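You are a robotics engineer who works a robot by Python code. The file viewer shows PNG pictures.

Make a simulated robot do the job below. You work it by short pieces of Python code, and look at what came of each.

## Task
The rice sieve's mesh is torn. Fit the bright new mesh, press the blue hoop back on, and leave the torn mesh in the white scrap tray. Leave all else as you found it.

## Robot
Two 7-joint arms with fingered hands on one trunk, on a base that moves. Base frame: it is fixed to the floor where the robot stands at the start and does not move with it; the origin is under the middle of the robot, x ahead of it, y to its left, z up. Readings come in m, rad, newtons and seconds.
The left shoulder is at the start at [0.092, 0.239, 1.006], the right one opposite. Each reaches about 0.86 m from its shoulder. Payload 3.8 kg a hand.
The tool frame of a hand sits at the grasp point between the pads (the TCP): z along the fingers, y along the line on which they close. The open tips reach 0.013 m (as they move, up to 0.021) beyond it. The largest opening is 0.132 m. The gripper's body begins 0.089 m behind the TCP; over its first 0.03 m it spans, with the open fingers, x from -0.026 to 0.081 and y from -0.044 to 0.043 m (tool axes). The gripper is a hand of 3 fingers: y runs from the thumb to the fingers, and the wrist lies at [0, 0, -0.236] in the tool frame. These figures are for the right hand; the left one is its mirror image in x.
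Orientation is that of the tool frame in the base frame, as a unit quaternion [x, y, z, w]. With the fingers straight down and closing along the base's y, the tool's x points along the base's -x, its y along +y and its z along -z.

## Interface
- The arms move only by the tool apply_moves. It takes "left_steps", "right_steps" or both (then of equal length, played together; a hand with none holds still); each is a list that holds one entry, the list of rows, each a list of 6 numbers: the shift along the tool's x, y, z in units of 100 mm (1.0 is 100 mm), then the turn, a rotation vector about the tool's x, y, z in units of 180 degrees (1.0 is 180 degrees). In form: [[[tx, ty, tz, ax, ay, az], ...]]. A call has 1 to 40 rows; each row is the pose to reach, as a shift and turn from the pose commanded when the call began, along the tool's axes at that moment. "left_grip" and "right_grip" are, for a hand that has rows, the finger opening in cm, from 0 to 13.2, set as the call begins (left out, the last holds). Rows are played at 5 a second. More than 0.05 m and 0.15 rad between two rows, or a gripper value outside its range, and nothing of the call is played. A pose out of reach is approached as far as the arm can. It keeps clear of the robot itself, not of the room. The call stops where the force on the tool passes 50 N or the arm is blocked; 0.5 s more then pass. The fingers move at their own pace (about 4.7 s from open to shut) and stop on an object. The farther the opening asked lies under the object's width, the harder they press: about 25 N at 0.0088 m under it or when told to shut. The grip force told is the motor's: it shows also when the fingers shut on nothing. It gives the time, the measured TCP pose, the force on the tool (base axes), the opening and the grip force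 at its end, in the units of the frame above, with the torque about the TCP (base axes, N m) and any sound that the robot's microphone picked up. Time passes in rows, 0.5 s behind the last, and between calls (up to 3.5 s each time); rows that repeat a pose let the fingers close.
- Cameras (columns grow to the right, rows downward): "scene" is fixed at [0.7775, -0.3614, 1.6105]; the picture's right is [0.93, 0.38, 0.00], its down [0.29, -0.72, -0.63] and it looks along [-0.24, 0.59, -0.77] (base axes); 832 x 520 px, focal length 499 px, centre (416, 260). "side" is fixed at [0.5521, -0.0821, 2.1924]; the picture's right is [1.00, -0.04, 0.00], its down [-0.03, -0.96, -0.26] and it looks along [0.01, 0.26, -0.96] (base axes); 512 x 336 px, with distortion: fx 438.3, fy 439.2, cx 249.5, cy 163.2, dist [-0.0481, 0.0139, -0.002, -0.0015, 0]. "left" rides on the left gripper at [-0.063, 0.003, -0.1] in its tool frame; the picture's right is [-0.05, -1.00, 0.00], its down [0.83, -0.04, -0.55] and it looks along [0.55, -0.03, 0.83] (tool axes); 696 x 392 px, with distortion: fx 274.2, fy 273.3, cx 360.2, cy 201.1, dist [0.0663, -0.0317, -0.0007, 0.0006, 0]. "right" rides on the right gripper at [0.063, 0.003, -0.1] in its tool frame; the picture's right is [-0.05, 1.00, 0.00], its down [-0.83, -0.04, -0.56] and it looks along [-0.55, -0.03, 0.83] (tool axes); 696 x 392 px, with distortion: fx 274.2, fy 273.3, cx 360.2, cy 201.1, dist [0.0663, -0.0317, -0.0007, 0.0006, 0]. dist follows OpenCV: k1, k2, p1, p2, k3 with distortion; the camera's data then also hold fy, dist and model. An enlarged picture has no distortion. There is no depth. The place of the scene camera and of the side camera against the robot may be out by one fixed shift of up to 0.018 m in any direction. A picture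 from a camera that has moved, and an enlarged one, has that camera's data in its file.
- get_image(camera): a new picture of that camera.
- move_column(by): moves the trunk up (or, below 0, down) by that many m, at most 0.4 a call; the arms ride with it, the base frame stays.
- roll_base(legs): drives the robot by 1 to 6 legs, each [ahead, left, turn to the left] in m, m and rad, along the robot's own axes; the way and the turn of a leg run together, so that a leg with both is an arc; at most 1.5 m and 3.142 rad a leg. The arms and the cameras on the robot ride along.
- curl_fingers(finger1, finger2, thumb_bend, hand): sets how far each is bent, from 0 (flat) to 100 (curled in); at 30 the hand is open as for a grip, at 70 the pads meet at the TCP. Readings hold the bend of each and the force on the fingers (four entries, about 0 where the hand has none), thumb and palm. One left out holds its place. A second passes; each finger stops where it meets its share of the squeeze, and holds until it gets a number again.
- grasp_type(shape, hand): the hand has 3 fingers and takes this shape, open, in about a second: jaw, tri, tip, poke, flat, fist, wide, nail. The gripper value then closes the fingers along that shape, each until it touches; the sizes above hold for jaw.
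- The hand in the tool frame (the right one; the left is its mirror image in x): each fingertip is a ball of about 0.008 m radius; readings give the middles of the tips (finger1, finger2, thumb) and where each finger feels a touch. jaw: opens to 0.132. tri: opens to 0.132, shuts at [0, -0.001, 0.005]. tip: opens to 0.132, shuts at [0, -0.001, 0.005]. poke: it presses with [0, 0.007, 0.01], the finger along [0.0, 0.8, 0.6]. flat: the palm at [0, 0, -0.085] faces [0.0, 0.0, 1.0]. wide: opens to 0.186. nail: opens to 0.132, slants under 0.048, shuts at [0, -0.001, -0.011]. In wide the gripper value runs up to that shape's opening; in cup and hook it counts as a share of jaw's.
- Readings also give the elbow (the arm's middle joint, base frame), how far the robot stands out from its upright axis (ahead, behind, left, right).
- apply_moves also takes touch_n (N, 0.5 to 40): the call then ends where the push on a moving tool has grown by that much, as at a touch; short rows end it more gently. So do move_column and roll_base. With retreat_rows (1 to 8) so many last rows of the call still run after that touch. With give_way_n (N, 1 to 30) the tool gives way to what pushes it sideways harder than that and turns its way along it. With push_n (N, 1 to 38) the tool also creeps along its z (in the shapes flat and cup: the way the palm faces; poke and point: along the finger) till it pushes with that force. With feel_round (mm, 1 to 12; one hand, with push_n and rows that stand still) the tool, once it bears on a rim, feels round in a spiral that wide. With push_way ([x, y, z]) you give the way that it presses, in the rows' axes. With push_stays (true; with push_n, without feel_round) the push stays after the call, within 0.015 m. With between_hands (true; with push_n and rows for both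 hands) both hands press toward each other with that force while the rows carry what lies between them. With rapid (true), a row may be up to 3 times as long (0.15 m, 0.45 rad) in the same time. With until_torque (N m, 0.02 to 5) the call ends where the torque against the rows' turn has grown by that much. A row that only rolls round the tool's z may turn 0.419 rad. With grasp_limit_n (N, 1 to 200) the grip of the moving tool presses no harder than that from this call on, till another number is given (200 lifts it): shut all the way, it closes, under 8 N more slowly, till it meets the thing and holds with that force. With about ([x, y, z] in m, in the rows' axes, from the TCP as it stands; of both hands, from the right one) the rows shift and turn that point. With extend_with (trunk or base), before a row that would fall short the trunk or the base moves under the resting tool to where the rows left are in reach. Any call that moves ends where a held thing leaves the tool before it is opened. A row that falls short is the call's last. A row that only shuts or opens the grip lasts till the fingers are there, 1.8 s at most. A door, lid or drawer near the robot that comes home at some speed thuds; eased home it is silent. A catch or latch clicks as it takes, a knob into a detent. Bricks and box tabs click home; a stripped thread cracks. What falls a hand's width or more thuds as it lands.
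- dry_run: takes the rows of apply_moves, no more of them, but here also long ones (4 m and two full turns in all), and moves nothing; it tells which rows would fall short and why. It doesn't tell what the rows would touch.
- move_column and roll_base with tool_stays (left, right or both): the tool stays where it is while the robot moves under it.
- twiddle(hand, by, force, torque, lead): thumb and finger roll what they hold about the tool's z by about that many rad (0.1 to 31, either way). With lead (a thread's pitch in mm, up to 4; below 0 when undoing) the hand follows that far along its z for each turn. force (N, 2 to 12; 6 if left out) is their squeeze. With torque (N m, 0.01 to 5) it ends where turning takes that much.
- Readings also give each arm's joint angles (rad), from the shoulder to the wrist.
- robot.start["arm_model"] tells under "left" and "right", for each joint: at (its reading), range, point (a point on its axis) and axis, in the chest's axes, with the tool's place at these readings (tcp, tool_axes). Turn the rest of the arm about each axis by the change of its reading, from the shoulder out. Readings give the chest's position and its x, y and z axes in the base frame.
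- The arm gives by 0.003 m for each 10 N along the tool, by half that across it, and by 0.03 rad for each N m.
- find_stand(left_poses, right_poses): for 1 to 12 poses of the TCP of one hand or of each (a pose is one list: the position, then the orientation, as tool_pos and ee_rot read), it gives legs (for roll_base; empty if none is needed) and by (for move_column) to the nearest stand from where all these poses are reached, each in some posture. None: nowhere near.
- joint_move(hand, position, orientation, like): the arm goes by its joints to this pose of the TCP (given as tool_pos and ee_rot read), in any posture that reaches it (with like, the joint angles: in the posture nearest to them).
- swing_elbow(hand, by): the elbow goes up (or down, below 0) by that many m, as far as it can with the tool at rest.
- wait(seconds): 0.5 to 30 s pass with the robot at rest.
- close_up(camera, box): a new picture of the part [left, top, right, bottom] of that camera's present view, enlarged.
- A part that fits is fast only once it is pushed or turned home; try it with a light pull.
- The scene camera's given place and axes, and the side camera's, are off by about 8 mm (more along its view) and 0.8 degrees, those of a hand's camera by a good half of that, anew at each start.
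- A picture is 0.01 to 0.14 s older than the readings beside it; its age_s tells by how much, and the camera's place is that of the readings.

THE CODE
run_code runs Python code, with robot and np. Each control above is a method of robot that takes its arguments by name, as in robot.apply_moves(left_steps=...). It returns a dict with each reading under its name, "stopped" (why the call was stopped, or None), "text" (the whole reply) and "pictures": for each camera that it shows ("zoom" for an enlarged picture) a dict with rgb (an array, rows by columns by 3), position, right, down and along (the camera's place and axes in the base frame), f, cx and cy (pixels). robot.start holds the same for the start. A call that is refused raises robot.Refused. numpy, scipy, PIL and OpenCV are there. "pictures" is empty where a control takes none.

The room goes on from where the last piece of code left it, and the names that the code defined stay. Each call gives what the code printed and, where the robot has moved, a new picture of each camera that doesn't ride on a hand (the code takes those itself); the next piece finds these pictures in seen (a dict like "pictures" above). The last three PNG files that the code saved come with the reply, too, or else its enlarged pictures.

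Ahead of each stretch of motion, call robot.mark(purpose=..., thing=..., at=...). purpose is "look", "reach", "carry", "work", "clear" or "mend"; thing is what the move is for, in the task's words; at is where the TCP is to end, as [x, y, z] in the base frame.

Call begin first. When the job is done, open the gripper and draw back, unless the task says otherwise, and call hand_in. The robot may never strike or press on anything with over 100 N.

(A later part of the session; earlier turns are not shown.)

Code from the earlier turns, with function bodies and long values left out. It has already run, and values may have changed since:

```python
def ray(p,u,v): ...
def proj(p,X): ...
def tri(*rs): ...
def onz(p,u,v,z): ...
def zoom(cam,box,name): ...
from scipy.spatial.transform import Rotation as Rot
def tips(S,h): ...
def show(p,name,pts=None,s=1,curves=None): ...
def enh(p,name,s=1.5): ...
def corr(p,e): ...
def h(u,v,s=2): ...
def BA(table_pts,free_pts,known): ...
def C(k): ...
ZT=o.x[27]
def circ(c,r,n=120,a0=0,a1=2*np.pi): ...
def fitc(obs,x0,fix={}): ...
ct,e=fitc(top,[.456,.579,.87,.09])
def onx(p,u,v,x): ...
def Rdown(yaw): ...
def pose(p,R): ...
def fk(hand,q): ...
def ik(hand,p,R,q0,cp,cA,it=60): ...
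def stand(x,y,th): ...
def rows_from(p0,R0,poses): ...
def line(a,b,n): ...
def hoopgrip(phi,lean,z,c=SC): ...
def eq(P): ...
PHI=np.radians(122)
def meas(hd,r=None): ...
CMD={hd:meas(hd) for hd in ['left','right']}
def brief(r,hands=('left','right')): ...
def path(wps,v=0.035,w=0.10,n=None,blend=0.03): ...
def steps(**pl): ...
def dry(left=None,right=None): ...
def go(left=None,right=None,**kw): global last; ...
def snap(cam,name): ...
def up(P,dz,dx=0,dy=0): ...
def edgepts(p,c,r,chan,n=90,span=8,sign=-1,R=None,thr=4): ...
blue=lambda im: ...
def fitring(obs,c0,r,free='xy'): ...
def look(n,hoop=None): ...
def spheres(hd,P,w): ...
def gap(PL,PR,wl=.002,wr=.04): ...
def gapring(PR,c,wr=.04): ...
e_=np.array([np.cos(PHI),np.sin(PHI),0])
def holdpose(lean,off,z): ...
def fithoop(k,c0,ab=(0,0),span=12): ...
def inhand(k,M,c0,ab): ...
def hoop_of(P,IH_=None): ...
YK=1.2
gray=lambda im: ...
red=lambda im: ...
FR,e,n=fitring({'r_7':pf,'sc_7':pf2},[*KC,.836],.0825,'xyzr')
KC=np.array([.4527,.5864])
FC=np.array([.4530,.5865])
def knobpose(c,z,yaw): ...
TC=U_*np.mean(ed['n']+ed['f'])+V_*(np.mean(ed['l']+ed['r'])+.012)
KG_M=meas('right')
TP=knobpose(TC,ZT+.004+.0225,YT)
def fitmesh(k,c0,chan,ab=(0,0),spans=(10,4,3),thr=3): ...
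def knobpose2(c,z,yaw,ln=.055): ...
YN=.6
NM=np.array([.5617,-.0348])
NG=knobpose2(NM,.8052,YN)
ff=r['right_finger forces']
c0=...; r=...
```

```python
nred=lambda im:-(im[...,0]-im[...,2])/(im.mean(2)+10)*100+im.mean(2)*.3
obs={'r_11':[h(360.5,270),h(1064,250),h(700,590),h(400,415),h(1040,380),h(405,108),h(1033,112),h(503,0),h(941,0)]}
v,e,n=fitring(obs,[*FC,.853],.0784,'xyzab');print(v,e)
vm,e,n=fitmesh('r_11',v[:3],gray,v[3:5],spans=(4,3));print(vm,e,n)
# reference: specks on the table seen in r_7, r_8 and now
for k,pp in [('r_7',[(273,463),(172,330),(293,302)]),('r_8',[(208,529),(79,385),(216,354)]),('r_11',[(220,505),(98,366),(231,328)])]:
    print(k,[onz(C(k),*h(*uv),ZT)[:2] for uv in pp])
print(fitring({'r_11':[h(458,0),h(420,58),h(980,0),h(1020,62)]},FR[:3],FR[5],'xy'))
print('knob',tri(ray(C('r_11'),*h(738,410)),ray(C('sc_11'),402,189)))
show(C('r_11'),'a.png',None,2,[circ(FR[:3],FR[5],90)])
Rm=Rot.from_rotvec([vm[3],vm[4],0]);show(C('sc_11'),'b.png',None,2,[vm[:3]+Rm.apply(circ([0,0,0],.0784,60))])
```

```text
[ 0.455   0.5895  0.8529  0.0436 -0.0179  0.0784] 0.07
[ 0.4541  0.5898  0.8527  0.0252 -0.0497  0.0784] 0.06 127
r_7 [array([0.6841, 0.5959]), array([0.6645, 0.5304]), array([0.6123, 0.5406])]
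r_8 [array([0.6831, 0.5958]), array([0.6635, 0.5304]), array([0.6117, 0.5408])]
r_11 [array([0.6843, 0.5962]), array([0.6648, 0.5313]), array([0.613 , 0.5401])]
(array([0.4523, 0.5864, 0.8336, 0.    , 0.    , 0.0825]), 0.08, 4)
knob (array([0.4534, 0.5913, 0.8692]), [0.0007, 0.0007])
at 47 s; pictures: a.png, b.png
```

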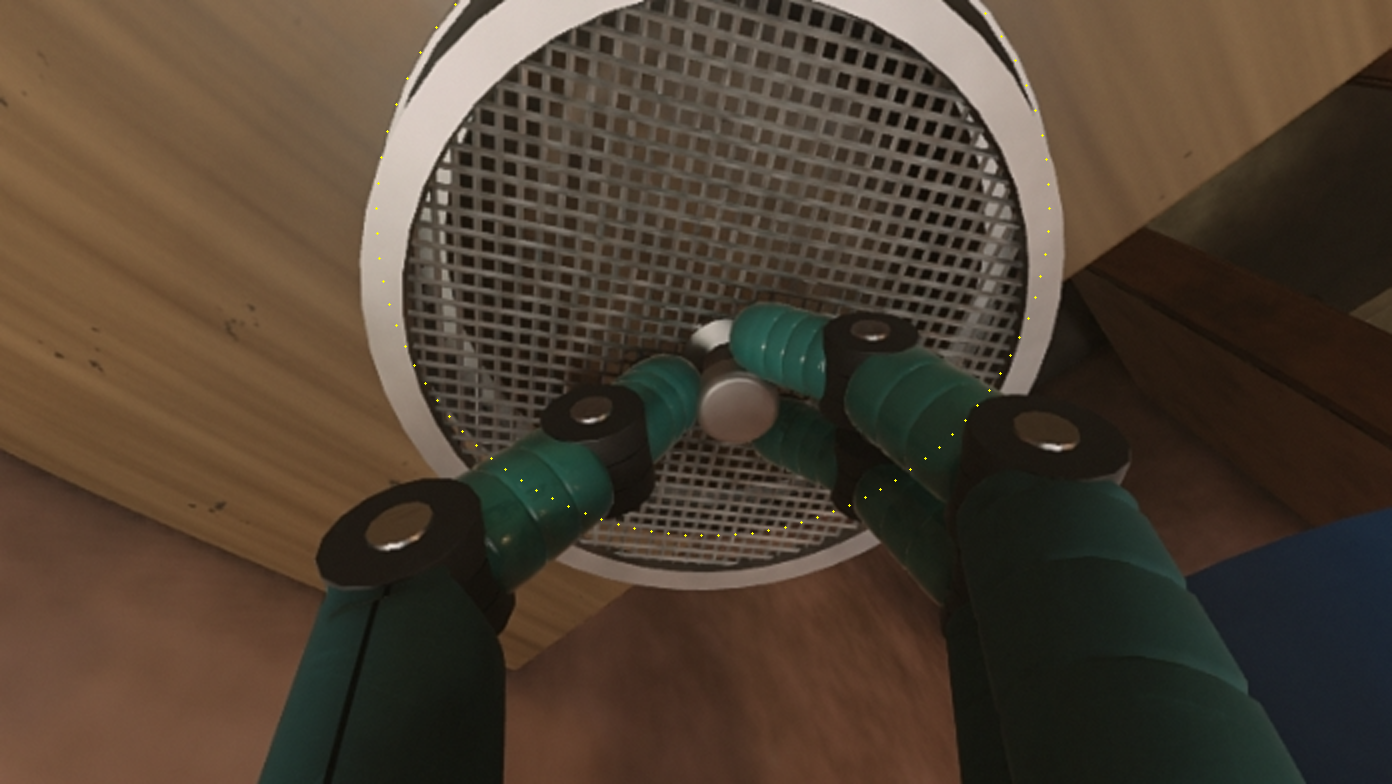

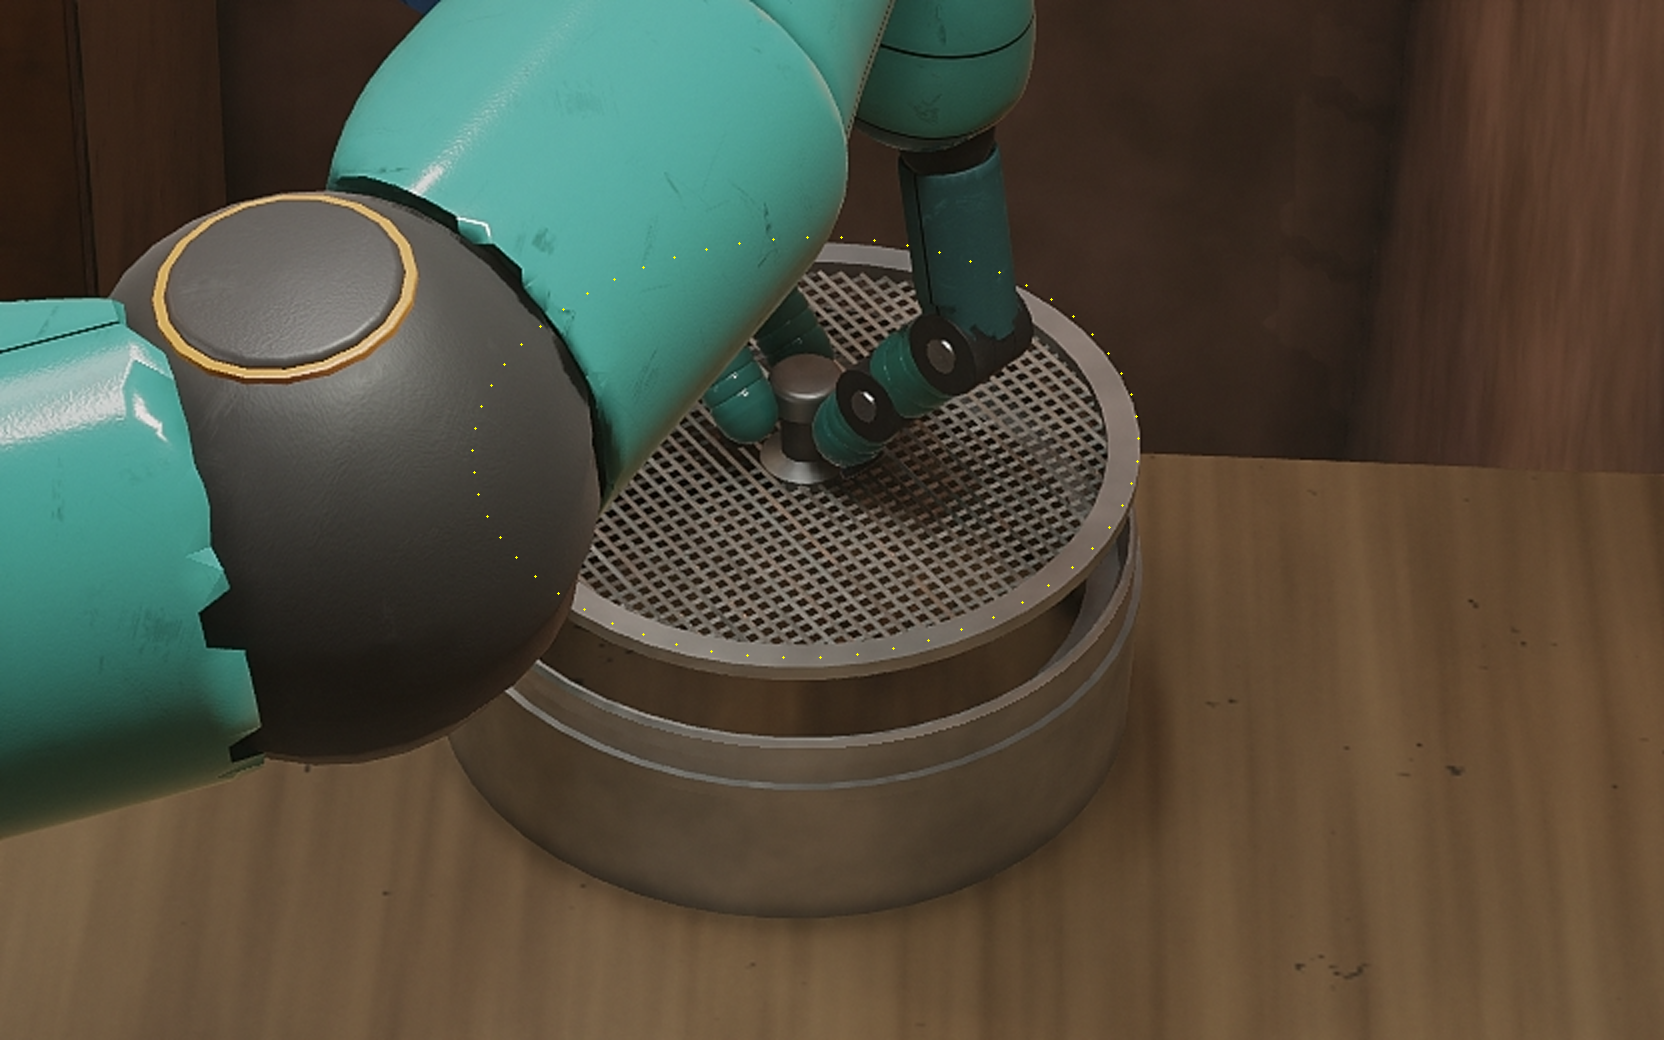

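```python
CMD['right']=(meas('right')[0],CMD['right'][1]);c0=CMD['right']
dR=Rot.from_rotvec([-.033,.044,0])
FP=(np.array([.4525,.5865,.8275])+dR.apply(c0[0]-vm[:3]),dR*c0[1]);print(FP[0])
robot.mark(purpose='carry',thing='new mesh',at=[float(a) for a in FP[0]])
r=go(right=line(c0,up(FP,.017),2)+[up(FP,d) for d in (.013,.009,.005,.002,0,-.002,-.004,-.006)],touch_n=3)
look(12);print(fitmesh('r_12',[*FC,.8275],gray,spans=(4,3)))
```

```text
[0.4543 0.5851 0.8444]
t 48.5 stopped: stopped in row 7 (right hand): the force on the tool changed by as much as was asked; the commanded pose now lies on the row's line, as far along as the tool got chest [0.0641, 0.2991, 1.0171]
right pos [0.4551 0.584  0.847 ] err [ 0.0008 -0.0011  0.0086] roterr [ 0.004 -0.004 -0.006] F [0.2, 0.0, -1.3] T [0.02, 0.0, 0.01] w 0.0087 gf 9.7 [4.8, 7.8, 0.1, 0.1, 8.5, 0.0]
    tips [[0.0127, 0.009, 0.005], [-0.0121, 0.011, 0.0051], [0.0002, -0.0139, 0.0043]] q [2.199, 0.391, -1.243, 1.131, 1.702, -1.677, -1.11] elbow [0.4696, 0.287, 1.0524]
   > left_touch: [[-0.0107, 0.0012, 0.0058], [0.0101, 0.0027, 0.0072], [-0.0008, -0.0038, 0.001]]
   > right_touch: [[0.0062, 0.0065, 0.0052], [-0.0083, 0.0076, 0.0058], [-0.0009, -0.0067, 0.0047]]
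   > right joints allow a turn about the tool's z of: [4.189, -1.745]
   > stopped in row 7 (right hand): the force on the tool changed by as much as was asked; the commanded pose now lies on the row's line, as far along as the tool got
(array([ 0.4518,  0.5865,  0.8302, -0.0409, -0.024 ,  0.0784]), 0.07, 79)
at 49 s; pictures: scene, side, a.png, b.png, c.png
```

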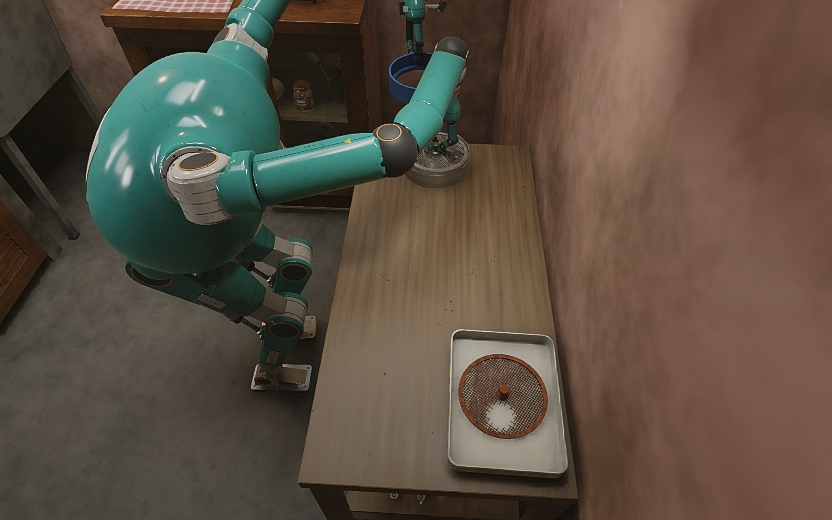

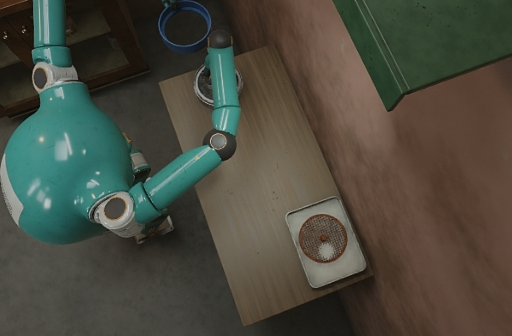

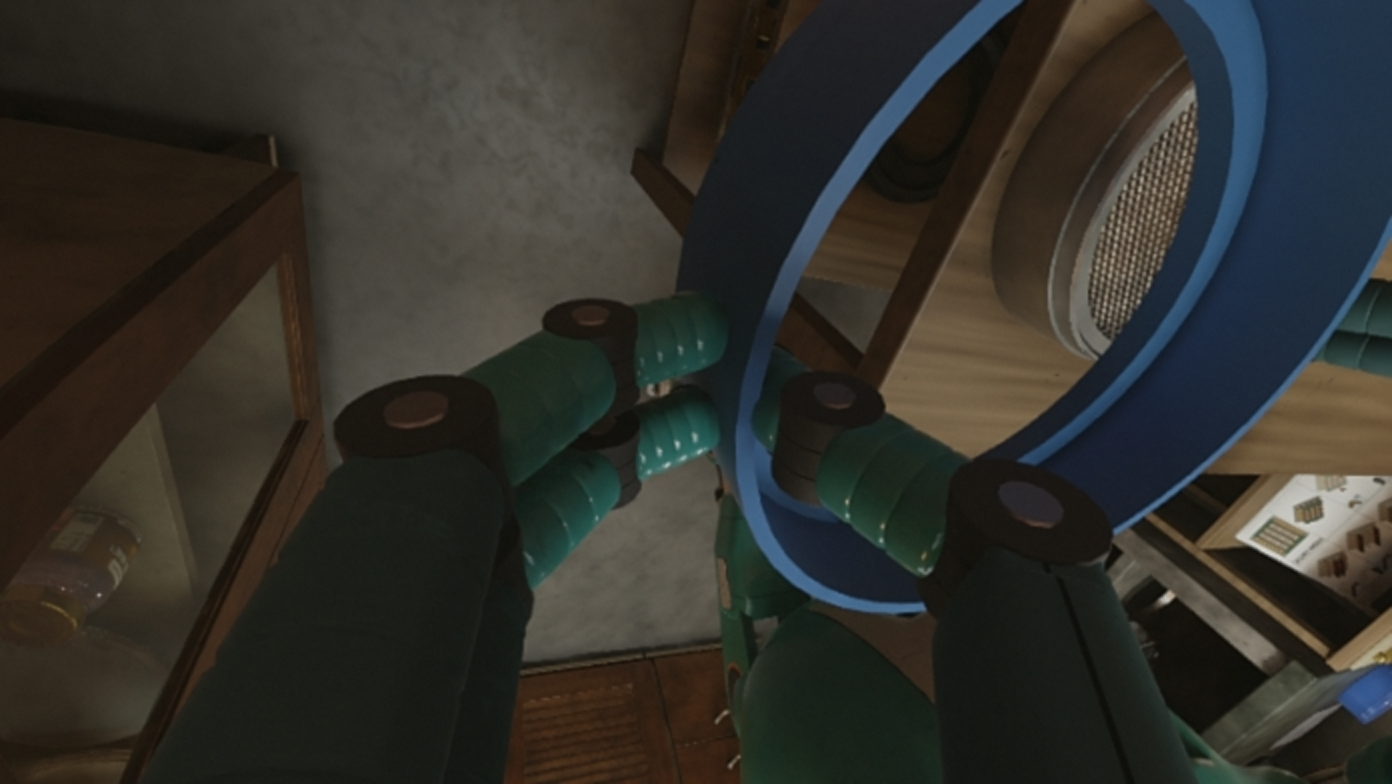

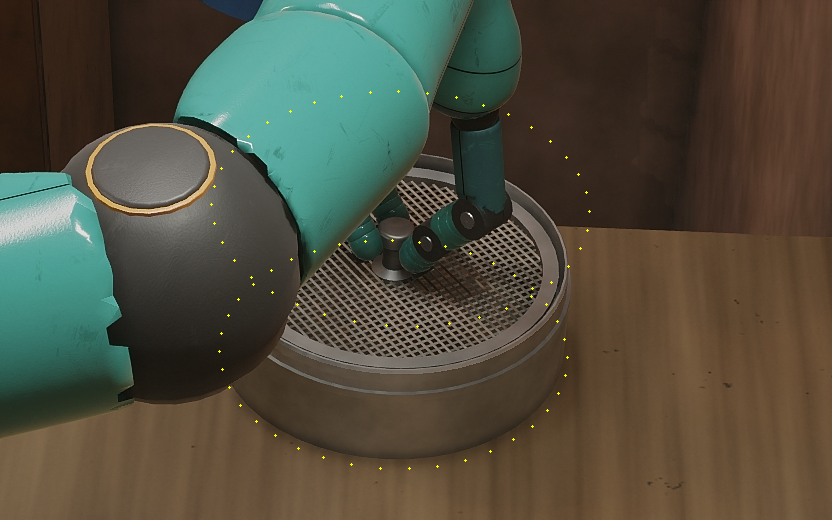

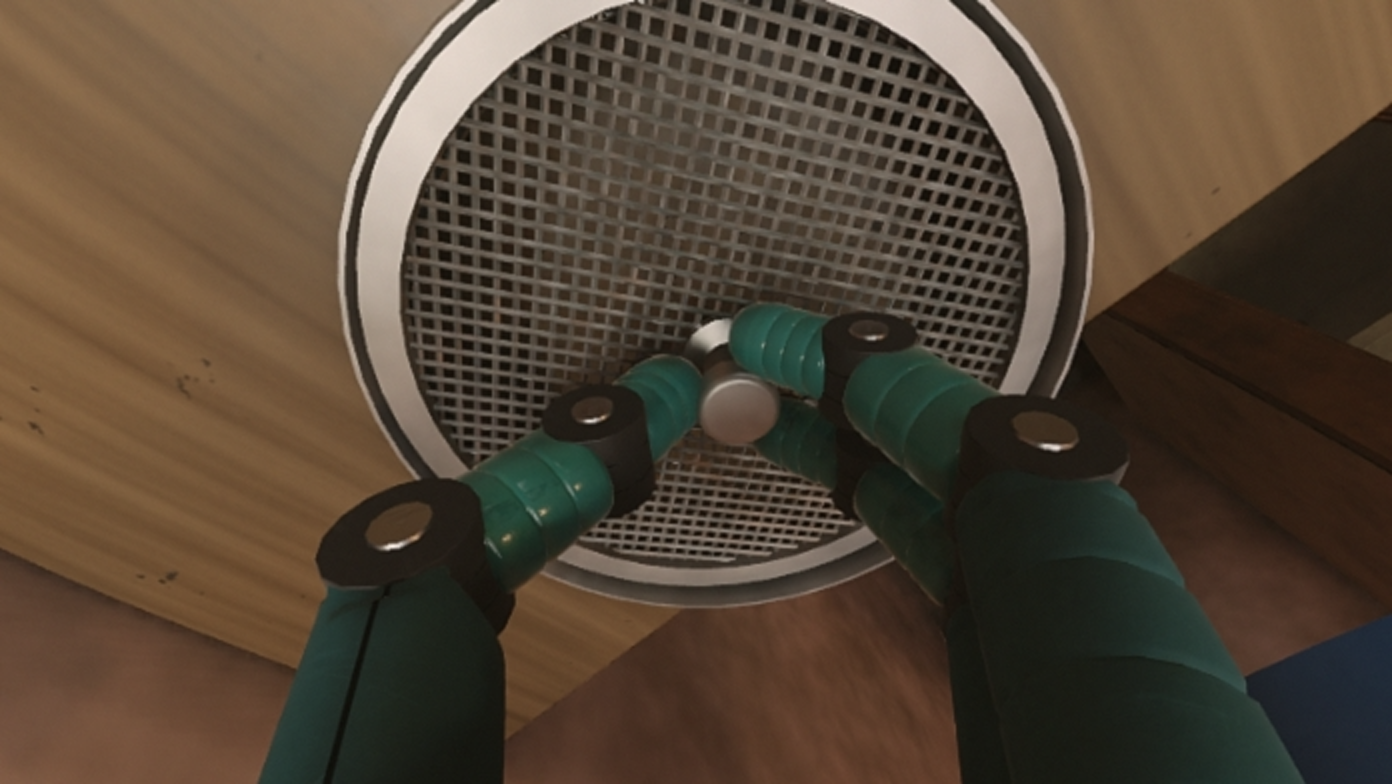

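```python
CMD['right']=(meas('right')[0],CMD['right'][1]);c0=CMD['right']
r=go(right=line(c0,up(c0,-.0055,0,.0005),3),touch_n=7)
snap('right','r_13');vv=fitmesh('r_13',[*FC,.8275],gray,spans=(4,3));print(vv)
show(C('r_13'),'a.png',None,2)
```

```text
t 49.5 stopped: None chest [0.064, 0.299, 1.0172]
right pos [0.4563 0.583  0.843 ] err [ 0.0012 -0.0015  0.0015] roterr [ 0.004 -0.002 -0.006] F [-0.6, -0.4, 1.9] T [0.03, 0.03, -0.01] w 0.0086 gf 10.3 [5.3, 8.5, 0.0, 0.1, 8.6, 0.0]
    tips [[0.0124, 0.0079, 0.0049], [-0.0124, 0.011, 0.0033], [0.0002, -0.0139, 0.0043]] q [2.19, 0.391, -1.244, 1.136, 1.695, -1.67, -1.112] elbow [0.4695, 0.2888, 1.0473]
   > left_touch: [[-0.0107, 0.0014, 0.0061], [0.0101, 0.0014, 0.0076], [-0.0004, -0.003, 0.001]]
   > right_touch: [[0.0058, 0.0061, 0.0036], [-0.0076, 0.0072, 0.0037], [-0.0007, -0.007, 0.0024]]
   > right joints allow a turn about the tool's z of: [4.189, -1.745]
(array([ 0.4535,  0.5855,  0.8274, -0.0045, -0.0032,  0.0784]), 0.02, 130)
at 50 s; pictures: scene, side, a.png
```

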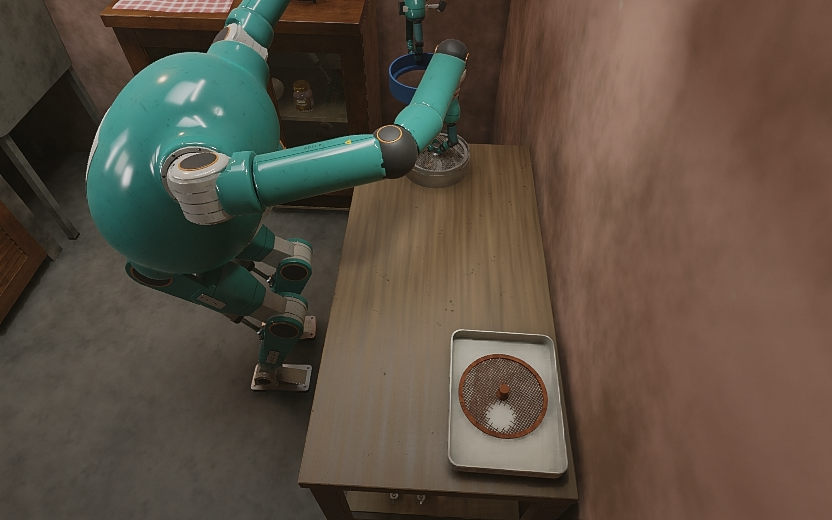

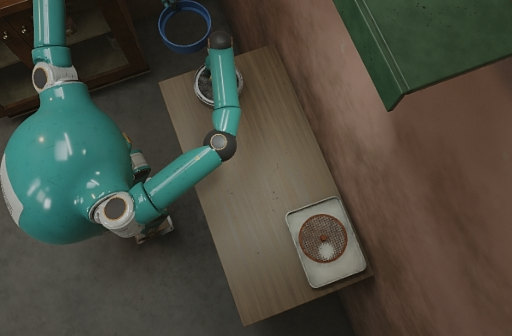

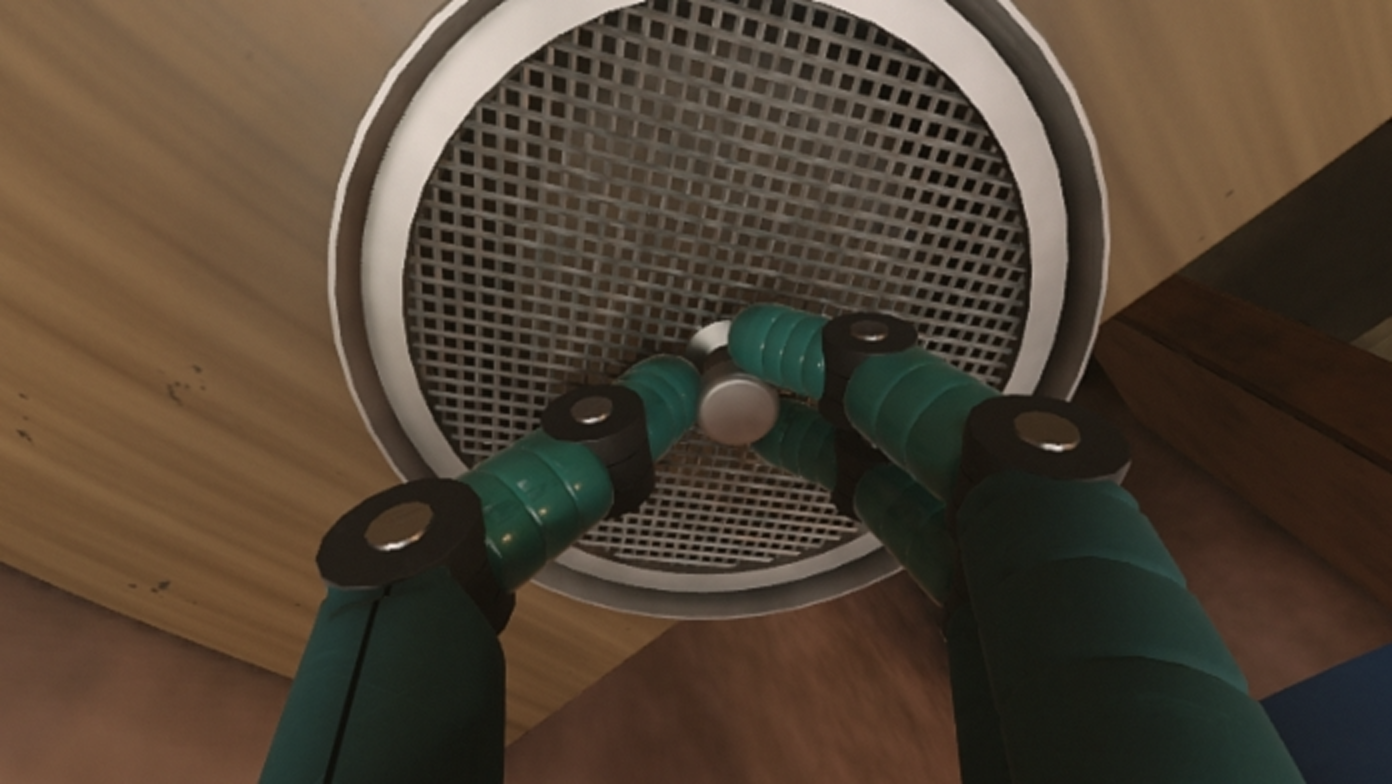

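```python
c0=CMD['right']
robot.mark(purpose='clear',thing='new mesh',at=[float(a) for a in up(c0,.05)[0]])
r=go(right=[up(c0,.001)],right_grip=3.0)
CMD['right']=(meas('right')[0],CMD['right'][1]);c0=CMD['right']
snap('left','l_14');ML=meas('left');IH=inhand('l_14',ML,*hoop_of(ML));print(IH)
CMD['left']=(ML[0],CMD['left'][1]);l0=CMD['left']
FL=np.array([.4535,.588])
LH=(l0[0]+np.r_[FL,.895]-IH[2][:3],l0[1])
RP=(np.r_[FC,.87+.011]-e_*.085,Rdown(PHI-np.pi/2))
RW=(RP[0]-e_*.025+[0,0,.055],RP[1])
pr_=path([c0,up(c0,.05),RW],n=9,blend=.02)
pl_=path([l0,up(LH,.025),LH],n=13,blend=.02);pr_+=[pr_[-1]]*4
print([round(min(gap(a,b,wr=.03),gapring(b,hoop_of(a)[0],.03)),3) for a,b in zip(pl_,pr_)]);dry(left=pl_+[up(LH,-.03)],right=pr_)
robot.mark(purpose='carry',thing='blue hoop',at=[float(a) for a in up(LH,-.025)[0]])
r=go(left=pl_,right=pr_)
look(15)
```

```text
t 50.2 stopped: None chest [0.0641, 0.2991, 1.0171]
right pos [0.4554 0.5832 0.8414] err [ 0.0003 -0.0013 -0.0011] roterr [ 0.004 -0.004 -0.006] F [-1.3, 0.7, -0.4] T [0.03, -0.02, 0.02] w 0.0131 gf 0.0 [0.6, 0.5, 0.0, 0.1, 0.1, 0.0]
    tips [[0.0124, 0.0104, 0.0055], [-0.0119, 0.0148, 0.0048], [-0.0002, -0.0169, 0.0039]] q [2.189, 0.391, -1.246, 1.136, 1.695, -1.67, -1.112] elbow [0.4695, 0.2888, 1.0473]
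   > left_touch: [[-0.0106, 0.0008, 0.0062], [0.0102, 0.002, 0.0071], [-0.0015, -0.0028, 0.0011]]
   > right_touch: [[0.006, 0.0061, 0.0043], [-0.007, 0.0088, 0.005], -]
   > right joints allow a turn about the tool's z of: [4.189, -1.745]
(array([ 0.001 , -0.0864,  0.0157]), array([ 0.0063, -0.3168, -0.9485]), array([ 0.351 ,  0.7526,  0.9344,  0.0047, -0.0008,  0.0873]), 0.01, 88)
[np.float64(0.054), np.float64(0.041), np.float64(0.034), np.float64(0.034), np.float64(0.032), np.float64(0.031), np.float64(0.033), np.float64(0.03), np.float64(0.022), np.float64(0.012), np.float64(0.011), np.float64(0.02), np.float64(0.027)]
every row is in reach
left fingertips at the last pose, as now bent (base frame): [[0.416, 0.67, 0.847], [0.396, 0.658, 0.847], [0.413, 0.652, 0.853]]
right fingertips at the last pose, as now bent (base frame): [[0.489, 0.505, 0.933], [0.509, 0.518, 0.933], [0.523, 0.474, 0.934]]
t 54.2 stopped: None chest [0.0647, 0.2993, 1.0158]
left pos [0.4083 0.6597 0.8832] err [-0.0001 -0.0027  0.0004] roterr [ 0.002  0.003 -0.003] F [0.1, 0.3, -2.5] T [0.15, 0.11, 0.02] w 0.0029 gf 25.4 [12.0, 12.6, 0.1, 0.0, 24.5, 0.0]
    tips [[-0.0115, 0.0061, 0.003], [0.0114, 0.0057, 0.0042], [0.0002, -0.0082, 0.0031]] q [-0.457, 2.435, 1.051, 1.709, -0.859, 1.105, -0.771] elbow [0.0825, 0.7904, 1.1618]
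right pos [0.5096 0.4931 0.9386] err [-0.0017 -0.0001  0.0026] roterr [0.001 0.004 0.005] F [-0.2, -0.5, 0.1] T [0.0, 0.01, 0.0] w 0.0307 gf 0.0 [0.1, 0.0, 0.1, 0.1, 0.0, 0.1]
    tips [[0.0122, 0.0233, 0.0047], [-0.0122, 0.024, 0.0051], [0.0, -0.0236, 0.005]] q [2.279, 0.702, -1.189, 1.377, 1.759, -1.803, -0.492] elbow [0.504, 0.2023, 1.1031]
   > left_touch: [[-0.0117, 0.0013, 0.005], [0.0101, 0.0016, 0.007], [-0.0003, -0.003, 0.0006]]
   > left joints allow a turn about the tool's z of: [2.269, -3.84]
   > right joints allow a turn about the tool's z of: [3.491, -2.443]
at 54 s; pictures: scene, side, a.png, b.png, c.png
```

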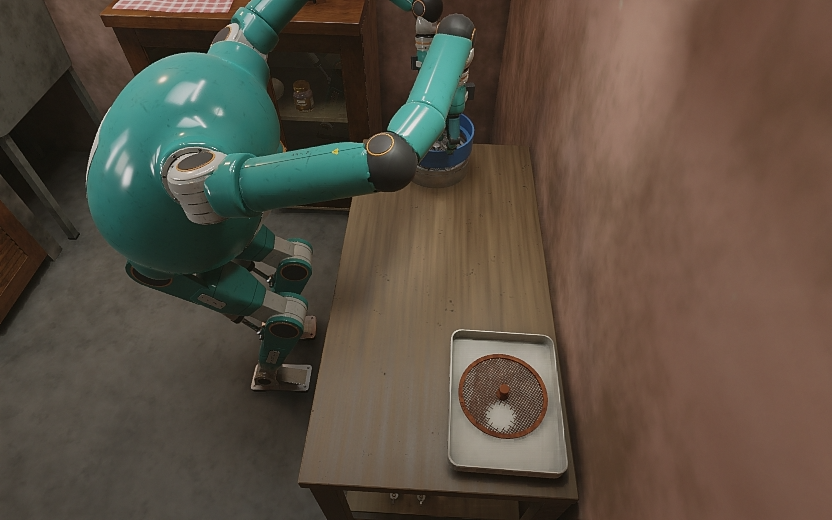

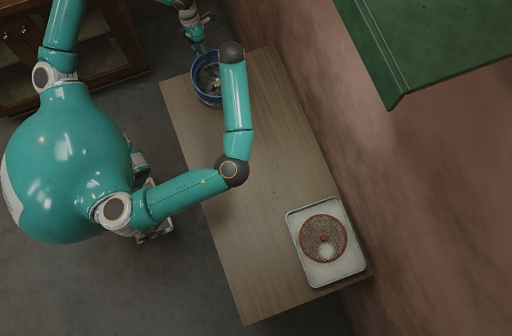

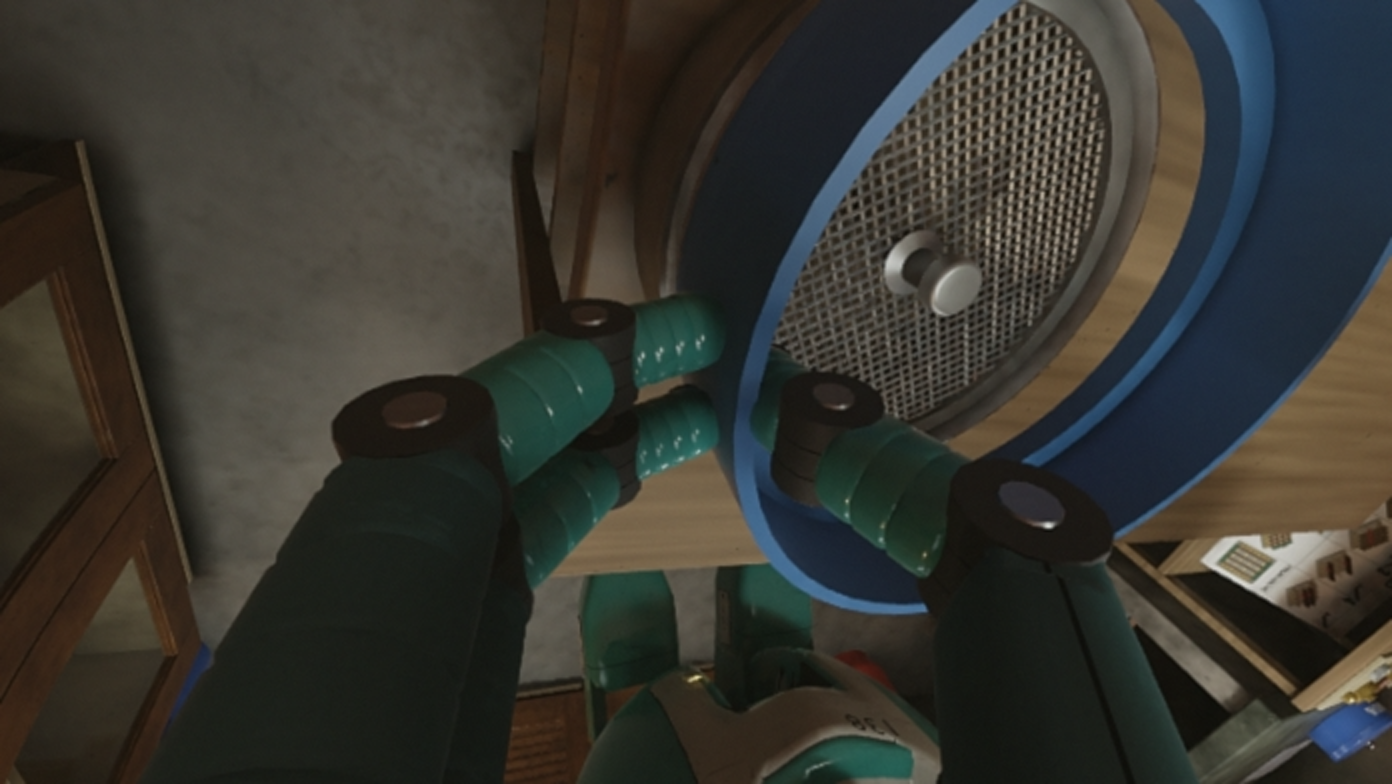

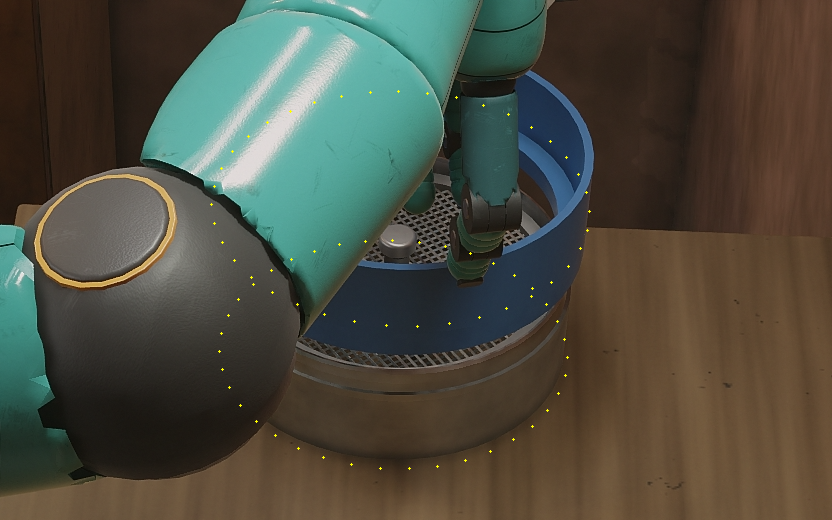

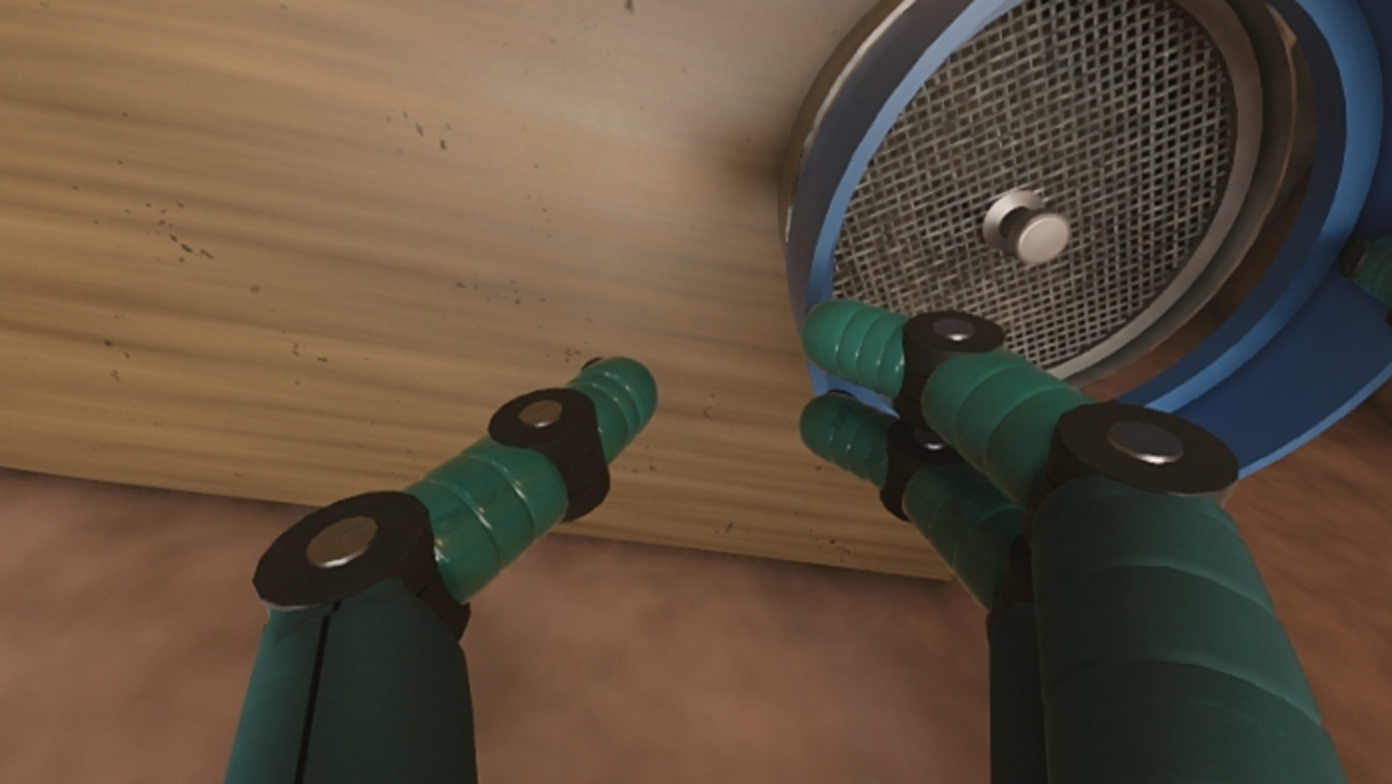

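```python
ML=meas('left');IH=inhand('l_15',ML,*hoop_of(ML));print(IH);vh=IH[2]
for k in ['r_15','sc_15']:
    print(k,fithoop(k,vh[:3],vh[3:5],6),fitring({k:edgepts(C(k),vh[:3],ct[3],blue,n=160,span=5)},vh[:3],ct[3],'xy'))
print('knob',tri(ray(C('l_15'),*h(957,288)),ray(C('r_15'),*h(1043,238)),ray(C('sc_15'),398,235)))
for k,uv in [('l_15',h(957,288)),('r_15',h(1043,238)),('sc_15',(398,235))]: print(k,onz(C(k),*uv,.846))
zoom('left',[310,0,600,230],'l_15z');zoom('right',[380,0,680,220],'r_15z')
show(C('l_15z'),'a.png',None,2,[circ([.4535,.588,.8336],.0825,60)]);show(C('r_15z'),'b.png',None,2,[circ([.4525,.5865,.8336],.0825,60)])
```

```text
(array([-0.    , -0.0863,  0.0151]), array([ 0.0084, -0.3059, -0.952 ]), array([ 0.4541,  0.5861,  0.8959, -0.0039, -0.0086,  0.0873]), 0.0, 87)
r_15 (array([ 0.4536,  0.5851,  0.8991, -0.0296, -0.0048,  0.0873]), 0.09, 45) (array([0.4541, 0.5864, 0.8959, 0.    , 0.    , 0.0873]), 0.2, 46)
sc_15 (array([ 0.4554,  0.5797,  0.9003, -0.0044,  0.0019,  0.0873]), 0.05, 68) (array([0.454 , 0.5853, 0.8959, 0.    , 0.    , 0.0873]), 0.1, 74)
knob (array([0.4542, 0.5851, 0.8469]), [0.0006, 0.0006, 0.0])
l_15 [0.4549 0.5842 0.846 ]
r_15 [0.4535 0.5857 0.846 ]
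sc_15 [0.4538 0.5861 0.846 ]
at 54 s; pictures: a.png, b.png
```

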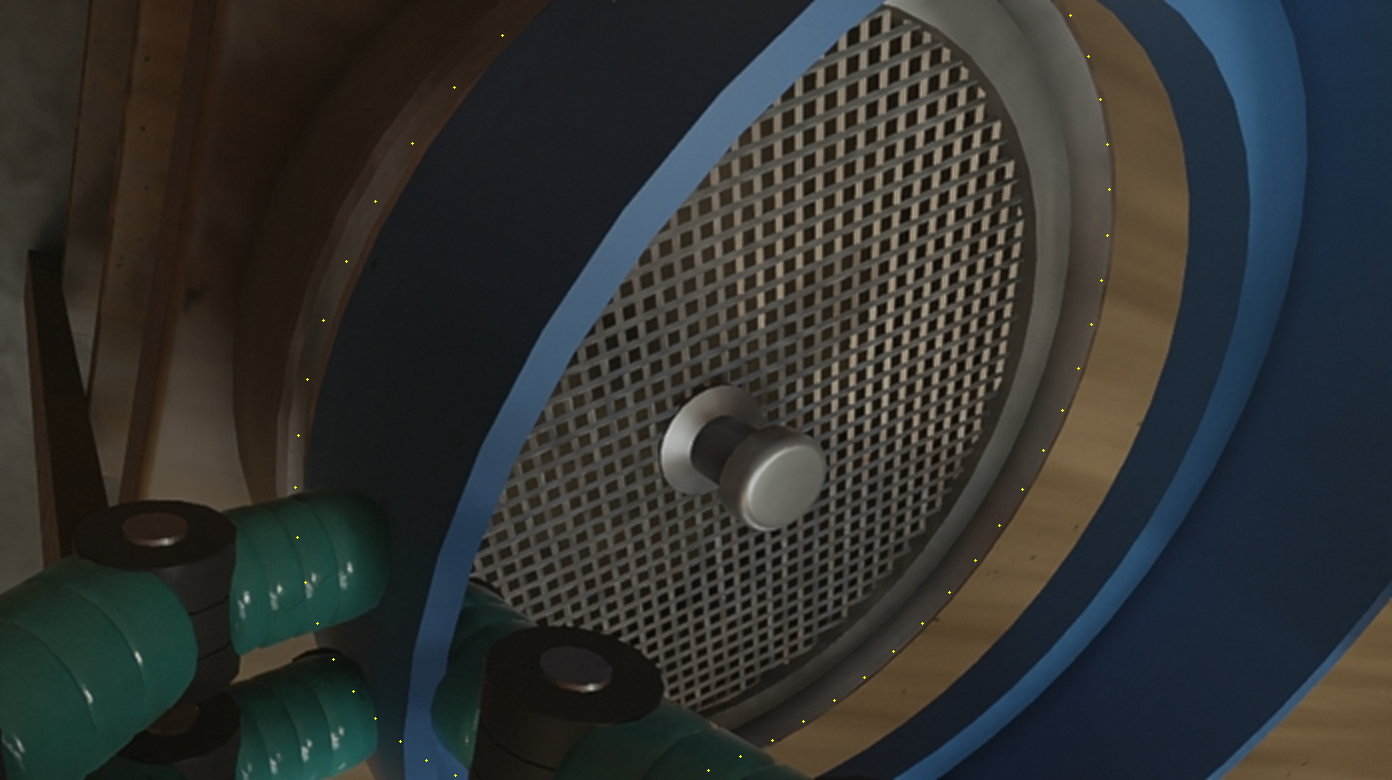

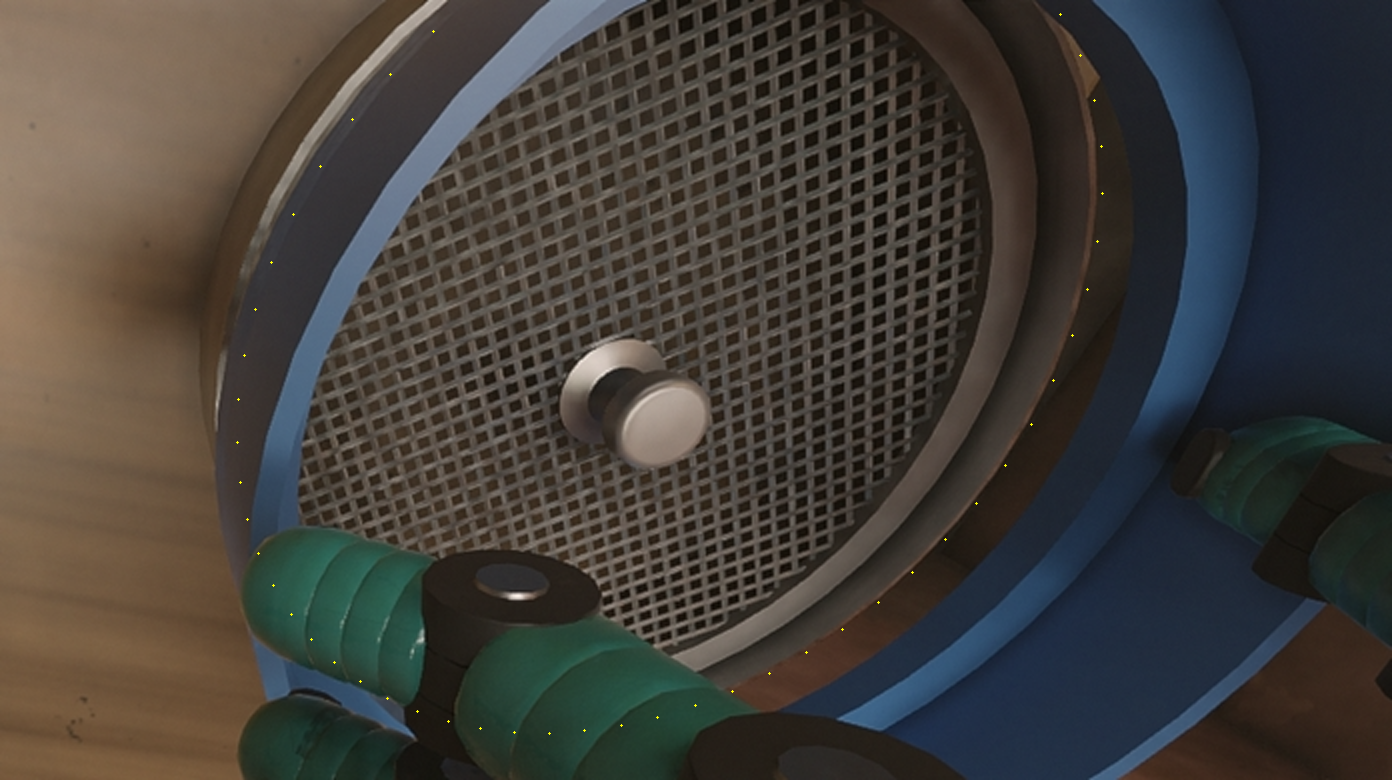

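```python
CMD['left']=(ML[0],CMD['left'][1]);l0=CMD['left']
CMD['right']=(meas('right')[0],CMD['right'][1]);c0=CMD['right']
LS=(l0[0]+[-.0013,.0007,-.026],l0[1])
RP=(np.r_[.453,.5862,.87+.011]-e_*.0845,Rdown(PHI-np.pi/2))
pl_=[up(LS,d) for d in (.022,.018,.014,.011,.008,.005,.002,0,-.002,-.004)]
robot.mark(purpose='carry',thing='blue hoop',at=[float(a) for a in LS[0]])
r=go(left=pl_,right=line(c0,up(RP,.025),len(pl_)),right_grip=0,grasp_limit_n=200,touch_n=8)
look(16);print(inhand('l_16',meas('left'),*hoop_of(meas('left'))))
```

```text
t 56.7 stopped: None chest [0.0635, 0.2995, 1.0162]
left pos [0.4062 0.6608 0.8564] err [-0.0008  0.0004  0.0032] roterr [ 0.001 -0.001 -0.002] F [-0.1, 0.1, 5.7] T [0.12, 0.07, -0.01] w 0.0029 gf 25.2 [13.1, 13.2, 0.0, 0.1, 25.7, 0.0]
    tips [[-0.0115, 0.0061, 0.003], [0.0114, 0.0057, 0.0042], [0.0005, -0.0085, 0.0017]] q [-0.503, 2.438, 1.023, 1.735, -0.88, 1.03, -0.784] elbow [0.0864, 0.7929, 1.156]
right pos [0.4983 0.5164 0.9075] err [0.0005 0.0019 0.0015] roterr [0.001 0.004 0.003] F [-0.7, -1.2, 0.1] T [0.02, -0.02, 0.0] w 0.0 gf 3.3 [0.0, 0.1, 0.1, 0.0, 0.0, 0.0]
    tips [[0.0123, 0.0066, 0.0042], [-0.0113, 0.004, 0.0048], [0.0, -0.0036, 0.0025]] q [2.251, 0.639, -1.23, 1.367, 1.731, -1.737, -0.464] elbow [0.4981, 0.2217, 1.0887]
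   > left_touch: [[-0.0112, 0.0007, 0.0057], [0.0099, 0.0002, 0.006], [-0.0002, -0.0024, 0.0009]]
   > left joints allow a turn about the tool's z of: [2.269, -3.84]
   > right joints allow a turn about the tool's z of: [3.491, -2.443]
(array([-0.0004, -0.086 ,  0.0104]), array([ 0.0035, -0.2614, -0.9652]), array([ 0.4514,  0.5889,  0.8737, -0.0467, -0.0332,  0.0873]), 0.02, 86)
at 57 s; pictures: scene, side, a.png, b.png, c.png
```

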